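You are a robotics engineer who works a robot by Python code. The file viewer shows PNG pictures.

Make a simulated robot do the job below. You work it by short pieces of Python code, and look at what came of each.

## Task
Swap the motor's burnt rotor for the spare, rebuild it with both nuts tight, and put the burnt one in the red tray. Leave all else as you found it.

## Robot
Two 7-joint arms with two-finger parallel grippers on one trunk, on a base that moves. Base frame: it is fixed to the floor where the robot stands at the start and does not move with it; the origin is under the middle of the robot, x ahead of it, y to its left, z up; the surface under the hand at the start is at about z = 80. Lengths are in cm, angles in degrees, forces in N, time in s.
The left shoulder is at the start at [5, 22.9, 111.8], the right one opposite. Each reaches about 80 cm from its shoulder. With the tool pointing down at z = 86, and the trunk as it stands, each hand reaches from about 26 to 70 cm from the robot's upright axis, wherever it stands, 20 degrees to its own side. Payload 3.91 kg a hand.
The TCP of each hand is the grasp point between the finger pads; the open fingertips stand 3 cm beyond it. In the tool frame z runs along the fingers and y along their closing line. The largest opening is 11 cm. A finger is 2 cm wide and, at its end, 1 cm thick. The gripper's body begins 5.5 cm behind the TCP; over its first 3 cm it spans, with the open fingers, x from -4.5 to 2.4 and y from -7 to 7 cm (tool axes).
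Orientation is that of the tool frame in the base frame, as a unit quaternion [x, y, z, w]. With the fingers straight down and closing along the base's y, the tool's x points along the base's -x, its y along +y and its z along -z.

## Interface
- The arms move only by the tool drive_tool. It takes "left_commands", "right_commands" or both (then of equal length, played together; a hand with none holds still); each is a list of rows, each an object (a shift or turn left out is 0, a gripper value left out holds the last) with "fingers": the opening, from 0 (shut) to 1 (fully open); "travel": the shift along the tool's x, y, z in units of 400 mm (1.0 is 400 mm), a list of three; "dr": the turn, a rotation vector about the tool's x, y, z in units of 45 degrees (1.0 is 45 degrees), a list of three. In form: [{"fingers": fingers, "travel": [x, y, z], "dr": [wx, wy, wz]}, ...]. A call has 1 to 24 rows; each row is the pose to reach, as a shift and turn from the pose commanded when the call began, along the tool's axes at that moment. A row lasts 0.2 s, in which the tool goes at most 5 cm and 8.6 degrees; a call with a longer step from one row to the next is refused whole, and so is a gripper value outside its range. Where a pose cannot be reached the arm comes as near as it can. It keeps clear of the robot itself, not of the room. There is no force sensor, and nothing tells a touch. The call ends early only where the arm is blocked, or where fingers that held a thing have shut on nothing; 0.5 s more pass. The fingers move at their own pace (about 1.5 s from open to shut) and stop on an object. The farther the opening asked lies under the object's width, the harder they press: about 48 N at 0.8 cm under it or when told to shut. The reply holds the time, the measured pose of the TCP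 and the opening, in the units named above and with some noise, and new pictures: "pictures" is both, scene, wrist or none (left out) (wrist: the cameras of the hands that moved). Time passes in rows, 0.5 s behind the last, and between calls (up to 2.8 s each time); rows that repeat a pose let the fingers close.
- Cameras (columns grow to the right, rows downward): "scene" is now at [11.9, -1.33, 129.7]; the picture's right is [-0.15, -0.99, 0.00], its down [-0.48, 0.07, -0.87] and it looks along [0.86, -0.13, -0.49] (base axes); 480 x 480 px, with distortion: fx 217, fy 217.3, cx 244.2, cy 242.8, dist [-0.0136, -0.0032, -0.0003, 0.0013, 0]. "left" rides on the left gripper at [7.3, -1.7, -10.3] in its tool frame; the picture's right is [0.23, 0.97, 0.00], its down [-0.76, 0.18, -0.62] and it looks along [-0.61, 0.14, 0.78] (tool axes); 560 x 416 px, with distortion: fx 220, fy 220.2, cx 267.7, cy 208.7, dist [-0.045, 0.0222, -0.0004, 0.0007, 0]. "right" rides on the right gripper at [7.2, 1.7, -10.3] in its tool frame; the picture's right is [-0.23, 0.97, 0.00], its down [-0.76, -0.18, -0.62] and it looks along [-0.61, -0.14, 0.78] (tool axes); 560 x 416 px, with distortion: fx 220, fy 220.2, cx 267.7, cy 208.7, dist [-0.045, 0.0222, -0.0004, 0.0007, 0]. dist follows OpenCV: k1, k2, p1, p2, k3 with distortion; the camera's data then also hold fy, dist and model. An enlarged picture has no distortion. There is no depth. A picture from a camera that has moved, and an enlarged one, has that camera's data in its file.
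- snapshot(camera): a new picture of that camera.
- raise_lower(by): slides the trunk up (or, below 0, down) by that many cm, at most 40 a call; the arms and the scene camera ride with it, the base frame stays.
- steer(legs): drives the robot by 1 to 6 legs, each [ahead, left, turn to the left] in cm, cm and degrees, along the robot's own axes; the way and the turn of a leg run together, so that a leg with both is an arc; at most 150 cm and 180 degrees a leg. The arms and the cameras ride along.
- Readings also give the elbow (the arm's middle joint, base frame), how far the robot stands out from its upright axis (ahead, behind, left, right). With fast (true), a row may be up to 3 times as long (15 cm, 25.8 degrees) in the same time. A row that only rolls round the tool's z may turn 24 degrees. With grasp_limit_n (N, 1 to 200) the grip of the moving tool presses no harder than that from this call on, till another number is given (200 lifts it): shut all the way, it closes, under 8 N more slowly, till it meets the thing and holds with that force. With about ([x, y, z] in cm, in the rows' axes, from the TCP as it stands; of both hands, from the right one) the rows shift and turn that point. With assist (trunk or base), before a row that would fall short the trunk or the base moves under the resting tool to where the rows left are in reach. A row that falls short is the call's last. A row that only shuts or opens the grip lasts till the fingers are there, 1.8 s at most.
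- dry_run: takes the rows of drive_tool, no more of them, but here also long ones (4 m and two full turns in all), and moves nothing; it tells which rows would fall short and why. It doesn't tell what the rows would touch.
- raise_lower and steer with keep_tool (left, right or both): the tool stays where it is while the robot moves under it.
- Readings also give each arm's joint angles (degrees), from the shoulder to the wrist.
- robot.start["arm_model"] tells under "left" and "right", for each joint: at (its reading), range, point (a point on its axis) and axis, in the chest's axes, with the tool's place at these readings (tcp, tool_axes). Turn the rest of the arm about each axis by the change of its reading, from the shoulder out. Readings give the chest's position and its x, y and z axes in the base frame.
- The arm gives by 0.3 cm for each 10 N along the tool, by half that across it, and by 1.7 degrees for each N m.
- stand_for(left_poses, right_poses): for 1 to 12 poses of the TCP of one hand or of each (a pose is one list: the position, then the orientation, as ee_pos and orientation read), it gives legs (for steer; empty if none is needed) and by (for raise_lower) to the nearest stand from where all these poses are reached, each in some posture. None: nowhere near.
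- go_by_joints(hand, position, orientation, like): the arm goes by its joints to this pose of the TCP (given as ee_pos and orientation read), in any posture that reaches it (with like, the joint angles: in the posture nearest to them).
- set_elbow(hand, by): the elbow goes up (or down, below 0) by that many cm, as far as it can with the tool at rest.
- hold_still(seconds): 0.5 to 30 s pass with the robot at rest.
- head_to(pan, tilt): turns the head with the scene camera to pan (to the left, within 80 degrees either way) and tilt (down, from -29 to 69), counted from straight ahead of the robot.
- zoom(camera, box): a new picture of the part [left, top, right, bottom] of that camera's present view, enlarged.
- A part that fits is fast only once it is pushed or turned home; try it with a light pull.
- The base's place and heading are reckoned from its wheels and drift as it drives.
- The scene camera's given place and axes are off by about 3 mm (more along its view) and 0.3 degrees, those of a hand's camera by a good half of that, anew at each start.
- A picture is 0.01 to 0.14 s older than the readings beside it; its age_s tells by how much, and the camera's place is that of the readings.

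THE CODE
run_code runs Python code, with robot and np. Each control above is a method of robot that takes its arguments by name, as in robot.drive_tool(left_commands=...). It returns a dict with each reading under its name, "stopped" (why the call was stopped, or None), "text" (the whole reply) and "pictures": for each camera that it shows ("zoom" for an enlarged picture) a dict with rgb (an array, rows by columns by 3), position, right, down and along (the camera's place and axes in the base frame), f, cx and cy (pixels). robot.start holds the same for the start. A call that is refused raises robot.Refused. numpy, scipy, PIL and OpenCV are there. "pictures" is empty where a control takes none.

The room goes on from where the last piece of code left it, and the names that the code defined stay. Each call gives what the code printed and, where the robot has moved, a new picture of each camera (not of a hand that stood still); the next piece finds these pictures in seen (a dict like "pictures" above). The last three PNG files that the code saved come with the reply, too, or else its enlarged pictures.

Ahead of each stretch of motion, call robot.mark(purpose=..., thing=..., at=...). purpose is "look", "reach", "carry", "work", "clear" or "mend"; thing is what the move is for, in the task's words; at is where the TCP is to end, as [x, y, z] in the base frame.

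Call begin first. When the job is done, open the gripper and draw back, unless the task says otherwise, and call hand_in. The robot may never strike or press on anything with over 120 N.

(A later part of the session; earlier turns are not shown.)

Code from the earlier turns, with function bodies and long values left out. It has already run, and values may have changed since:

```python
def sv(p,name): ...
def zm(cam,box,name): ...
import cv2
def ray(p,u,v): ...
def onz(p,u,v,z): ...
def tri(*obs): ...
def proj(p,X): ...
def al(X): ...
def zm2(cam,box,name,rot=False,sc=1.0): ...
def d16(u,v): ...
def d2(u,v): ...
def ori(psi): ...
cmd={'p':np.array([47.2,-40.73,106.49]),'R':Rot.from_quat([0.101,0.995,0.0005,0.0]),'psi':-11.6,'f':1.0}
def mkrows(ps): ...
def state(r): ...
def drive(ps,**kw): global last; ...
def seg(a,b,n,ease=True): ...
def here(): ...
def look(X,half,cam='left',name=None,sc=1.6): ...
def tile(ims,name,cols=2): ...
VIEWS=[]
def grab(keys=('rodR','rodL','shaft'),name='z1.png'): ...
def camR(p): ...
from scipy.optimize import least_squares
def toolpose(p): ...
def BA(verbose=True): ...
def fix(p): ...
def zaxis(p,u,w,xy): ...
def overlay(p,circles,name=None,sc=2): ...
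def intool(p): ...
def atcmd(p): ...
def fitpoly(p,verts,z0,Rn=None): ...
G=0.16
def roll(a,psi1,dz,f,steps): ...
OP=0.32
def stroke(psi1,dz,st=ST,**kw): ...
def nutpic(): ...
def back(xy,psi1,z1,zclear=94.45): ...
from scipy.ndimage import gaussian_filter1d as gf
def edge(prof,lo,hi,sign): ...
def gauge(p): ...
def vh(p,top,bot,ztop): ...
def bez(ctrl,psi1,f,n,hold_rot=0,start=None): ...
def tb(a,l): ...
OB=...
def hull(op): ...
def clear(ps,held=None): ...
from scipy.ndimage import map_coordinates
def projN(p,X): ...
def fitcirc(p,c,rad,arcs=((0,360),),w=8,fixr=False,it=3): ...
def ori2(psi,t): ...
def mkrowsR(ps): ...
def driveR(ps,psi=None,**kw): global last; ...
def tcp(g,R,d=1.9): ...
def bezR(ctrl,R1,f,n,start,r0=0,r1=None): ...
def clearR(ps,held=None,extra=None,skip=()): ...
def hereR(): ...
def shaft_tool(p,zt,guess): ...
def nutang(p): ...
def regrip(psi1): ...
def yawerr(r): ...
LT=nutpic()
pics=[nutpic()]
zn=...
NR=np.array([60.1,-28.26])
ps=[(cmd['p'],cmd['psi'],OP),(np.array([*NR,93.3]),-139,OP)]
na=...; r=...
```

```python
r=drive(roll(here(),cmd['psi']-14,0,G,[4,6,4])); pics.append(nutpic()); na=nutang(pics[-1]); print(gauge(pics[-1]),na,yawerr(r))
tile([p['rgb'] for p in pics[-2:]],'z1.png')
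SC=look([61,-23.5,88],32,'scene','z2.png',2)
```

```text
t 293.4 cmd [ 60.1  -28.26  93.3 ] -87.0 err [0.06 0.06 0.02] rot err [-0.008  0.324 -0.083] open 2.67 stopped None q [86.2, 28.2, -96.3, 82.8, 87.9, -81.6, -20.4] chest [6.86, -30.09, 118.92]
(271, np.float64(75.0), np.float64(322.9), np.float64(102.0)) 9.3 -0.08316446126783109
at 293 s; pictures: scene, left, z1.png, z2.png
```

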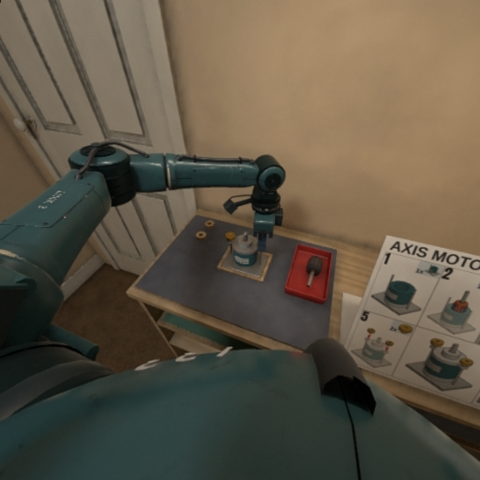

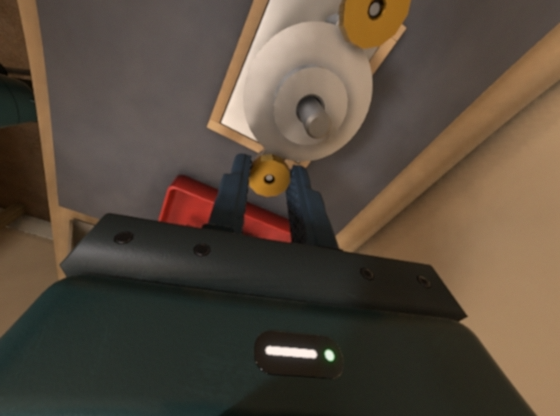

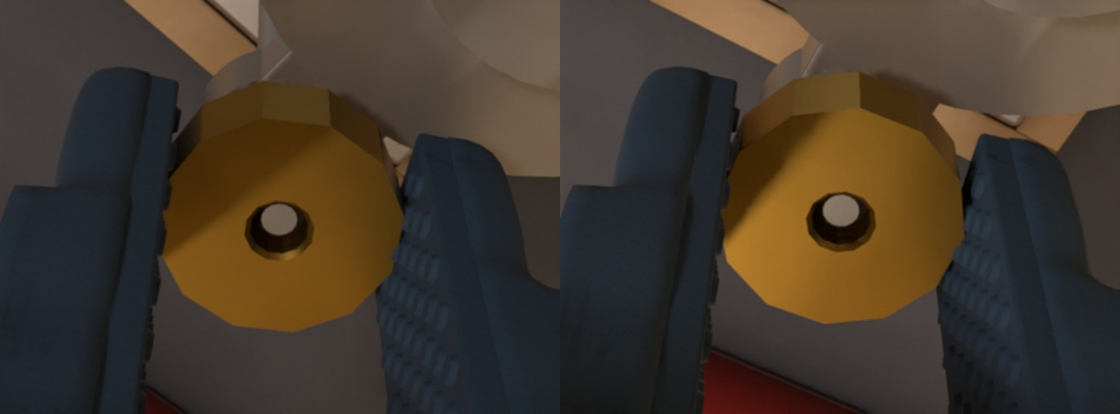

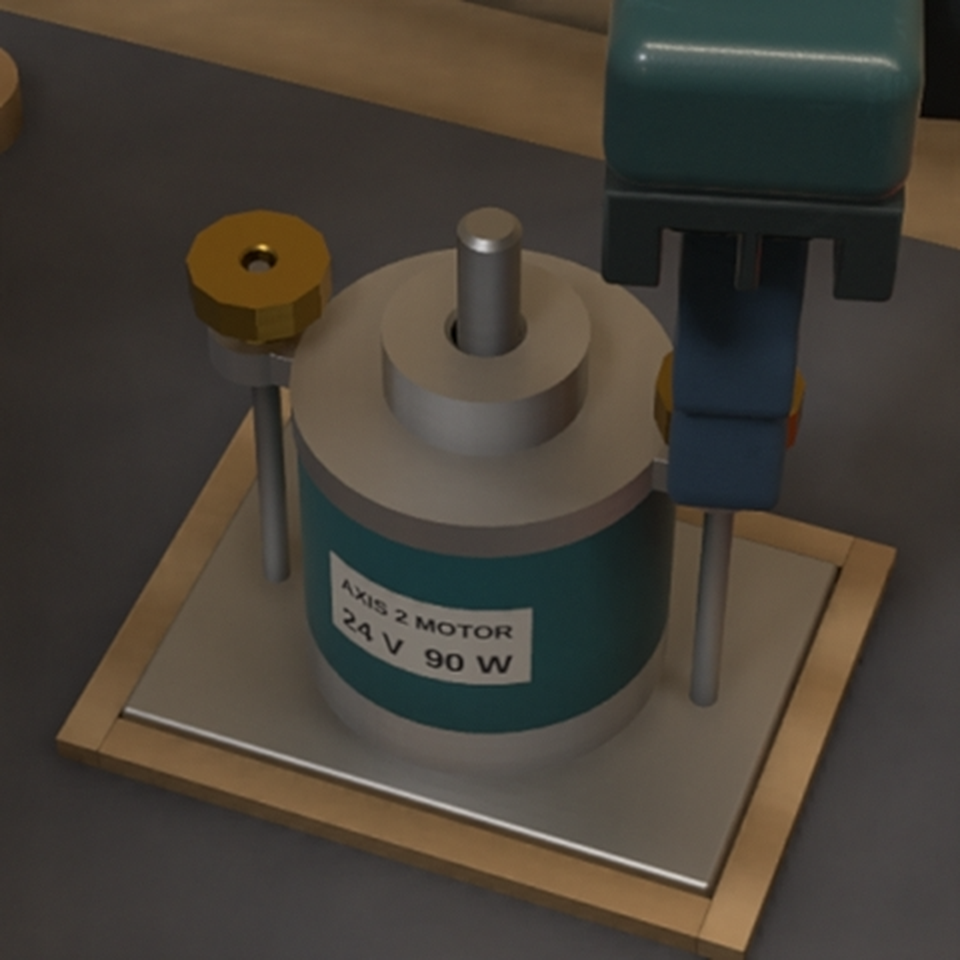

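```python
robot.mark(purpose="clear", thing="right nut", at=[47,-20,104])
r=drive([(cmd['p'],cmd['psi'],.36)])
def fit12(p,c,R=1.39):
    im=cv2.GaussianBlur(p['rgb'].astype(np.float32),(0,0),0.8); c=np.array(c,float); best=None
    an=np.radians(np.arange(0,360,2.)); pts=[]
    for t in an:
        rs=np.arange(1.24,1.5,.003); Q=projN(p,c+rs[:,None]*np.array([np.cos(t),np.sin(t),0]))
        pr=np.array([map_coordinates(im[...,j],[Q[:,1],Q[:,0]],order=1,mode='nearest') for j in range(3)])
        g=np.linalg.norm(gf(pr,2.5,axis=1,order=1,mode='nearest'),axis=0); pts.append(c[:2]+rs[np.argmax(g)]*np.array([np.cos(t),np.sin(t)]))
    X=np.array(pts)
    for a0 in np.radians([0,10,20]):
        def f(x):
            d=X-x[:2]; t=np.arctan2(d[:,1],d[:,0])-x[2]; return np.linalg.norm(d,axis=1)*np.cos((t+np.pi/12)%(np.pi/6)-np.pi/12)-x[3]
        s=least_squares(f,[c[0],c[1],a0,1.343],loss='cauchy',f_scale=.005)
        if best is None or s.cost<best.cost: best=s
    return best.x,(np.abs(best.fun)<.012).mean()
def roddepth(p,z,uvn,uvd):
    q=intool(p); c=onz(q,*uvn,z); x,ok=fit12(q,c); x,ok=fit12(q,[x[0],x[1],z])
    z2=(z-q['position'][2])*1.343/x[3]+q['position'][2]
    cn=onz(q,*proj(q,[x[0],x[1],z]),z2)
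    d,ok2=fitcirc(q,onz(q,*uvd,z2+.24),.2,((70,265),),w=3,fixr=False)
    X=zaxis(q,*proj(q,d[:3]),cn)
    d_,_=fitcirc(q,onz(q,*uvd,z2+.24),.2,w=3); X2=zaxis(q,*proj(q,d_[:3]),cn)
    return np.round([X[2]-z2,X2[2]-z2,d[3],ok,ok2,z2],3)
def auto(p,z=2.1):
    im=p['rgb'].astype(float); sub=im[170:260,240:330]; br=(sub[...,0]-sub[...,2])/(sub[...,0]+sub[...,2]+10)
    ys,xs=np.nonzero((br<.2)&(sub.sum(2)>150)); u,w=xs.mean()+240,ys.mean()+170
    return roddepth(p,z,(u,w+11),(u,w))
print('orig R',roddepth(VIEWS[2]['rodR'],96.3-91.19,(299.5,220.5),(299,212)))
print('orig L',roddepth(VIEWS[3]['rodL'],94.8-91.19,(298,224),(297,214)))
print('now L',auto(LT))
RT=nutpic(); print('now R',auto(RT),auto(nutpic()))
print('R before last',auto(pics[-3]),'one stroke up',auto(pics[-5]))
tile([LT['rgb'],RT['rgb'],VIEWS[3]['rodL']['rgb'],VIEWS[2]['rodR']['rgb']],'z1.png')
```

```text
t 294.5 cmd [ 60.1  -28.26  93.3 ] -87.0 err [0.08 0.07 0.03] rot err [-0.008  0.324 -0.083] open 3.98 stopped None q [86.2, 28.2, -96.2, 82.8, 87.9, -81.7, -20.4] chest [6.88, -30.09, 118.92]
orig R [0.252 0.252 0.204 0.906 1.    4.976]
orig L [0.242 0.244 0.204 0.839 1.    3.581]
now L [0.224 0.225 0.203 0.933 1.    1.918]
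now R [0.252 0.25  0.203 0.983 1.    2.065] [0.251 0.249 0.203 0.983 1.    2.064]
R before last [0.255 0.255 0.202 0.9   1.    2.062] one stroke up [0.323 0.309 0.203 0.867 1.    1.99 ]
at 295 s; pictures: scene, left, z1.png
```

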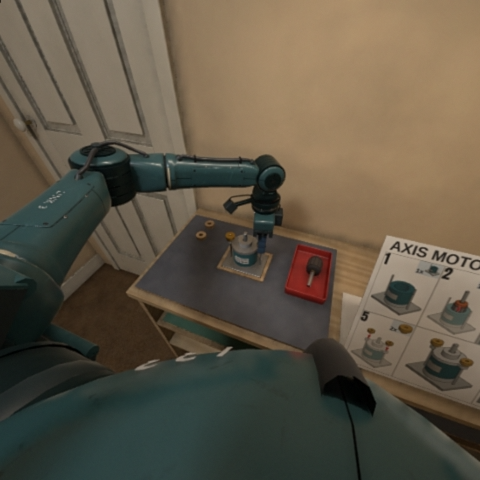

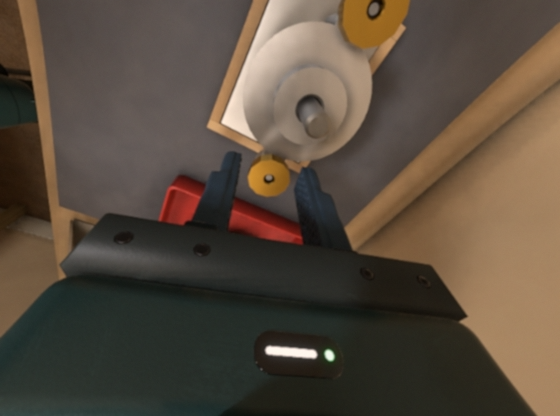

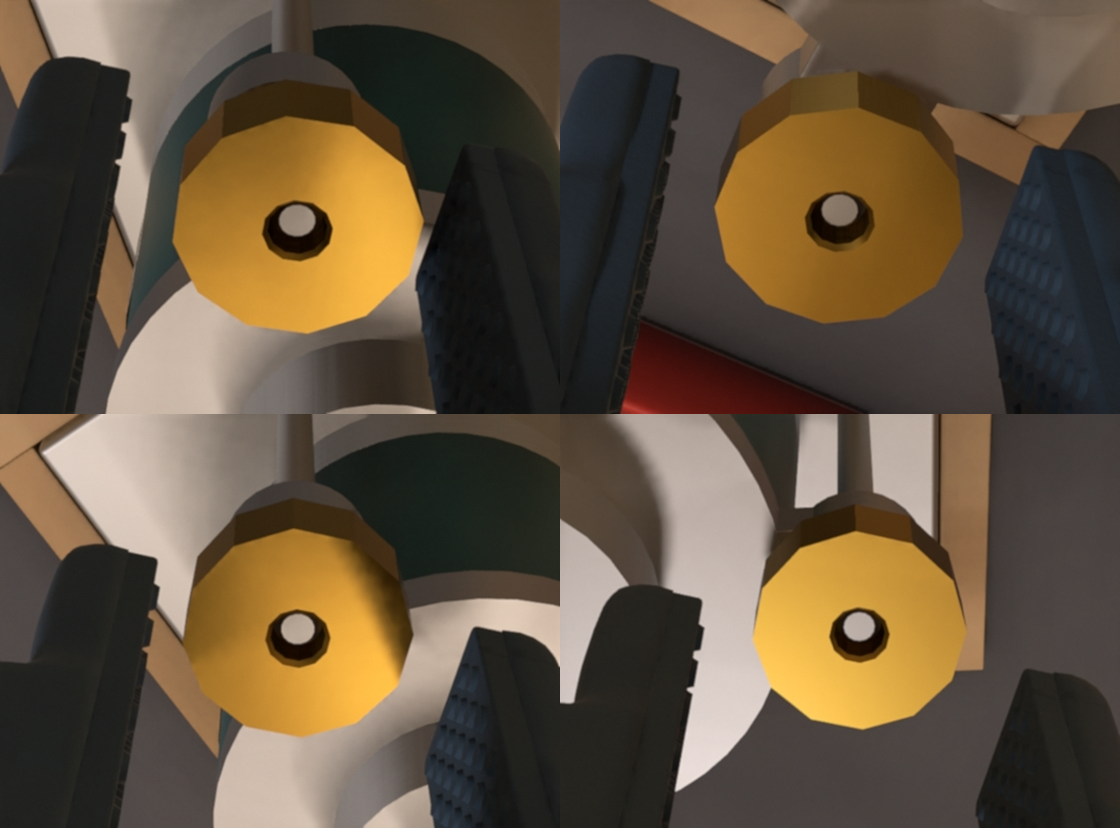

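```python
OB['nutR']=(*NR,1.39,91.2); OB.pop('rodR')
up=[(np.array([*NR,94.1]),-87,.36),(np.array([*NR,95.8]),-87,.36),(np.array([*NR,98.0])-[.3,0,0],-85,.36)]
ps=up+bez([[59,-28.2,103],[53,-25,104],[46,-21,104]],-45,1.0,7,start=up[-1])
if clear(ps)>0.3:
    r=drive(ps,pictures='both')
    SC=look([61,-23.5,88],30,'scene','z1.png',2)
    SC2=look([56,-28,82],110,'scene','z2.png',2)
    a=look([61,-23.5,88],60,'left','z3.png',2)
```

```text
{'body': 0.8, 'ring': 21.7, 'shaft': 2.99, 'boss': 1.71, 'nutL': 6.9, 'nutR': 0.59}
t 297.0 cmd [ 46. -21. 104.] -45 err [-0.15  0.2  -0.13] rot err [-0.299 -0.124  0.227] open 10.96 stopped None q [100.3, 50.2, -92.5, 124.2, 98.3, -90.4, 40.8] chest [6.81, -30.12, 118.63]
at 297 s; pictures: scene, left, z1.png, z2.png, z3.png
```

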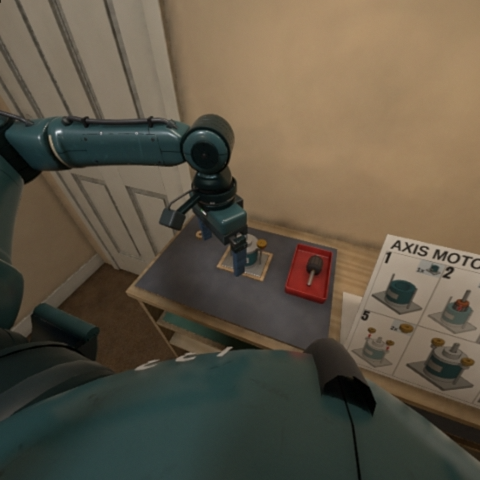

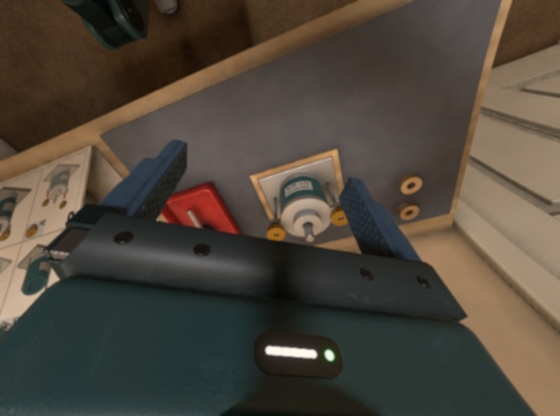

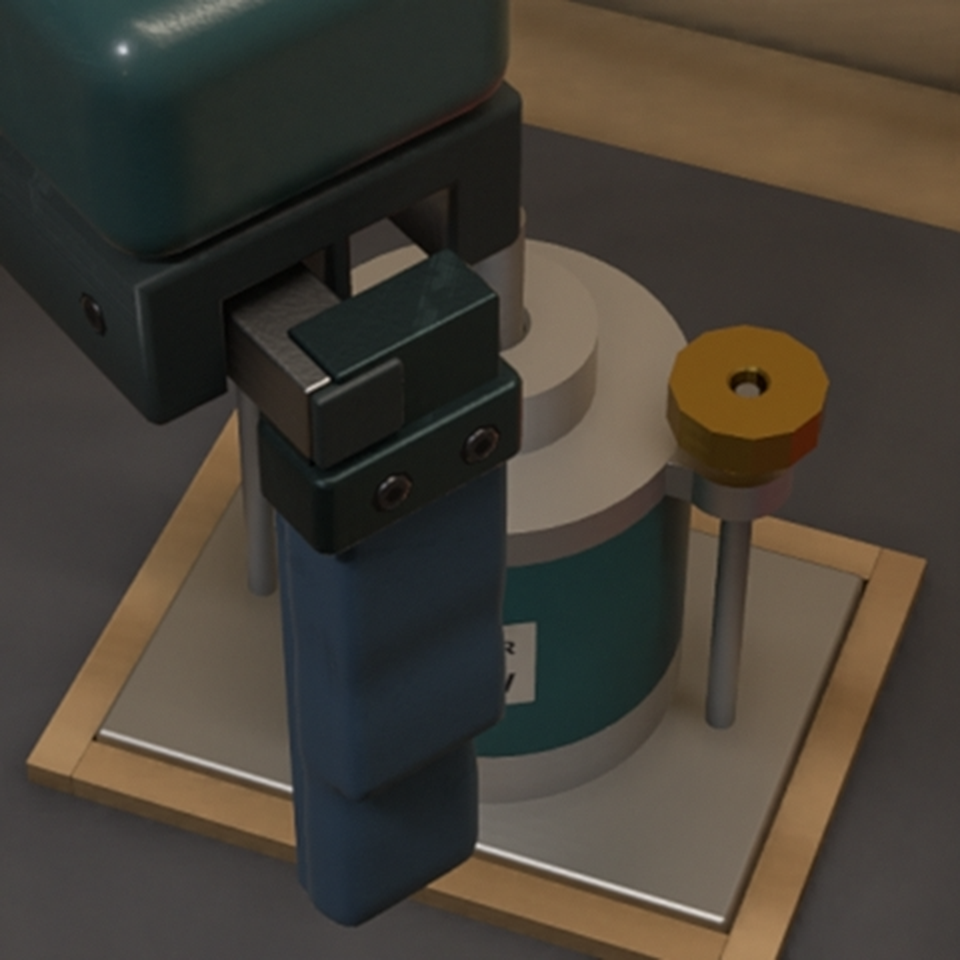

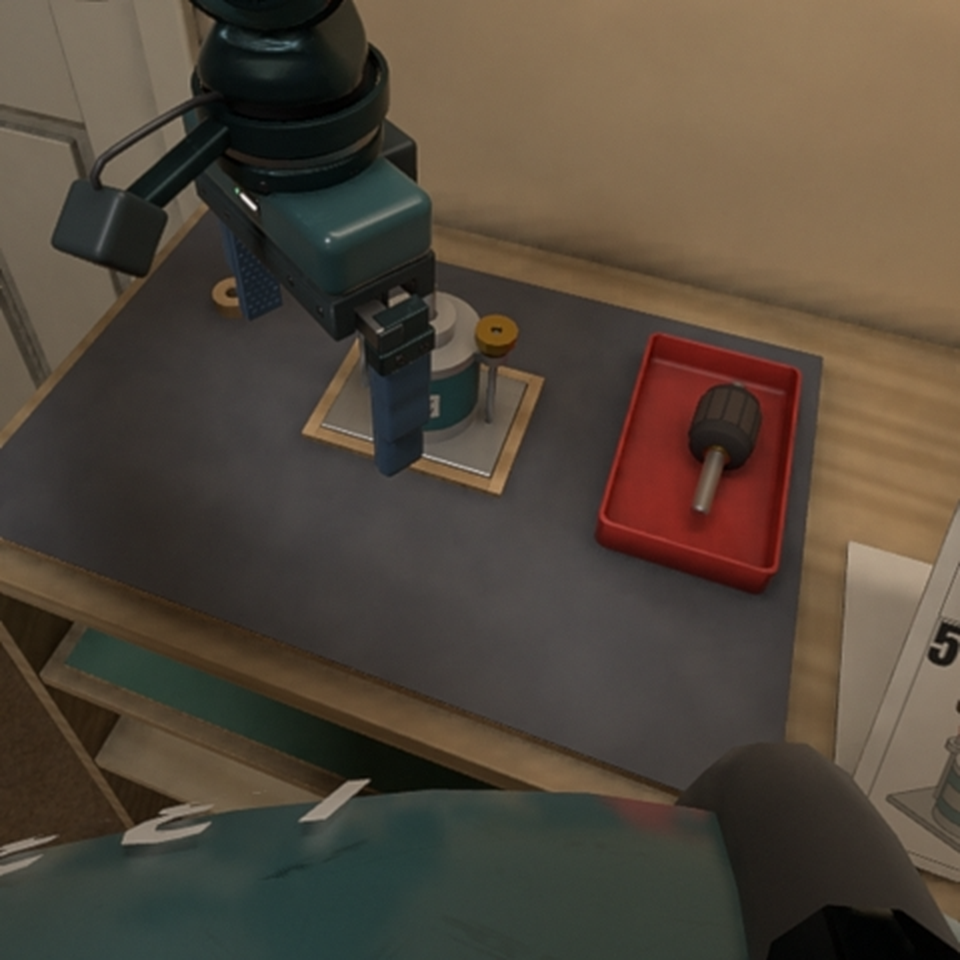

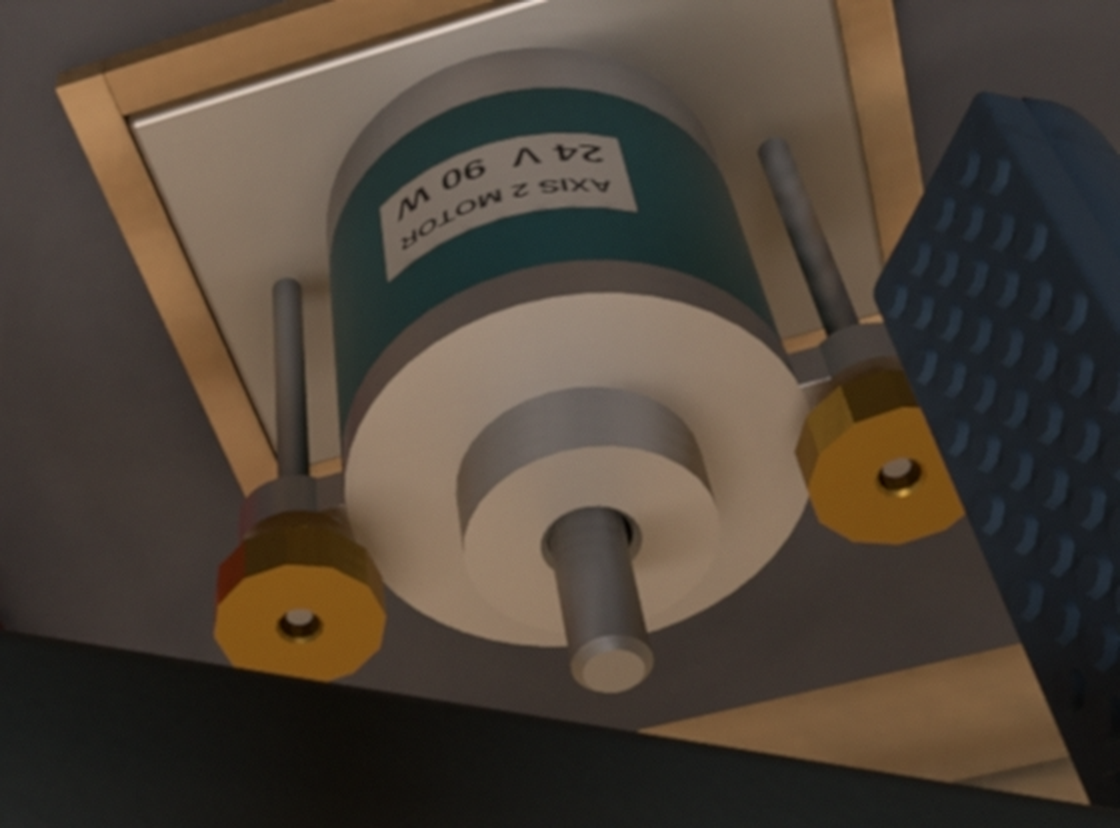

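Request:
hand_in()

```text
Handed in.
```

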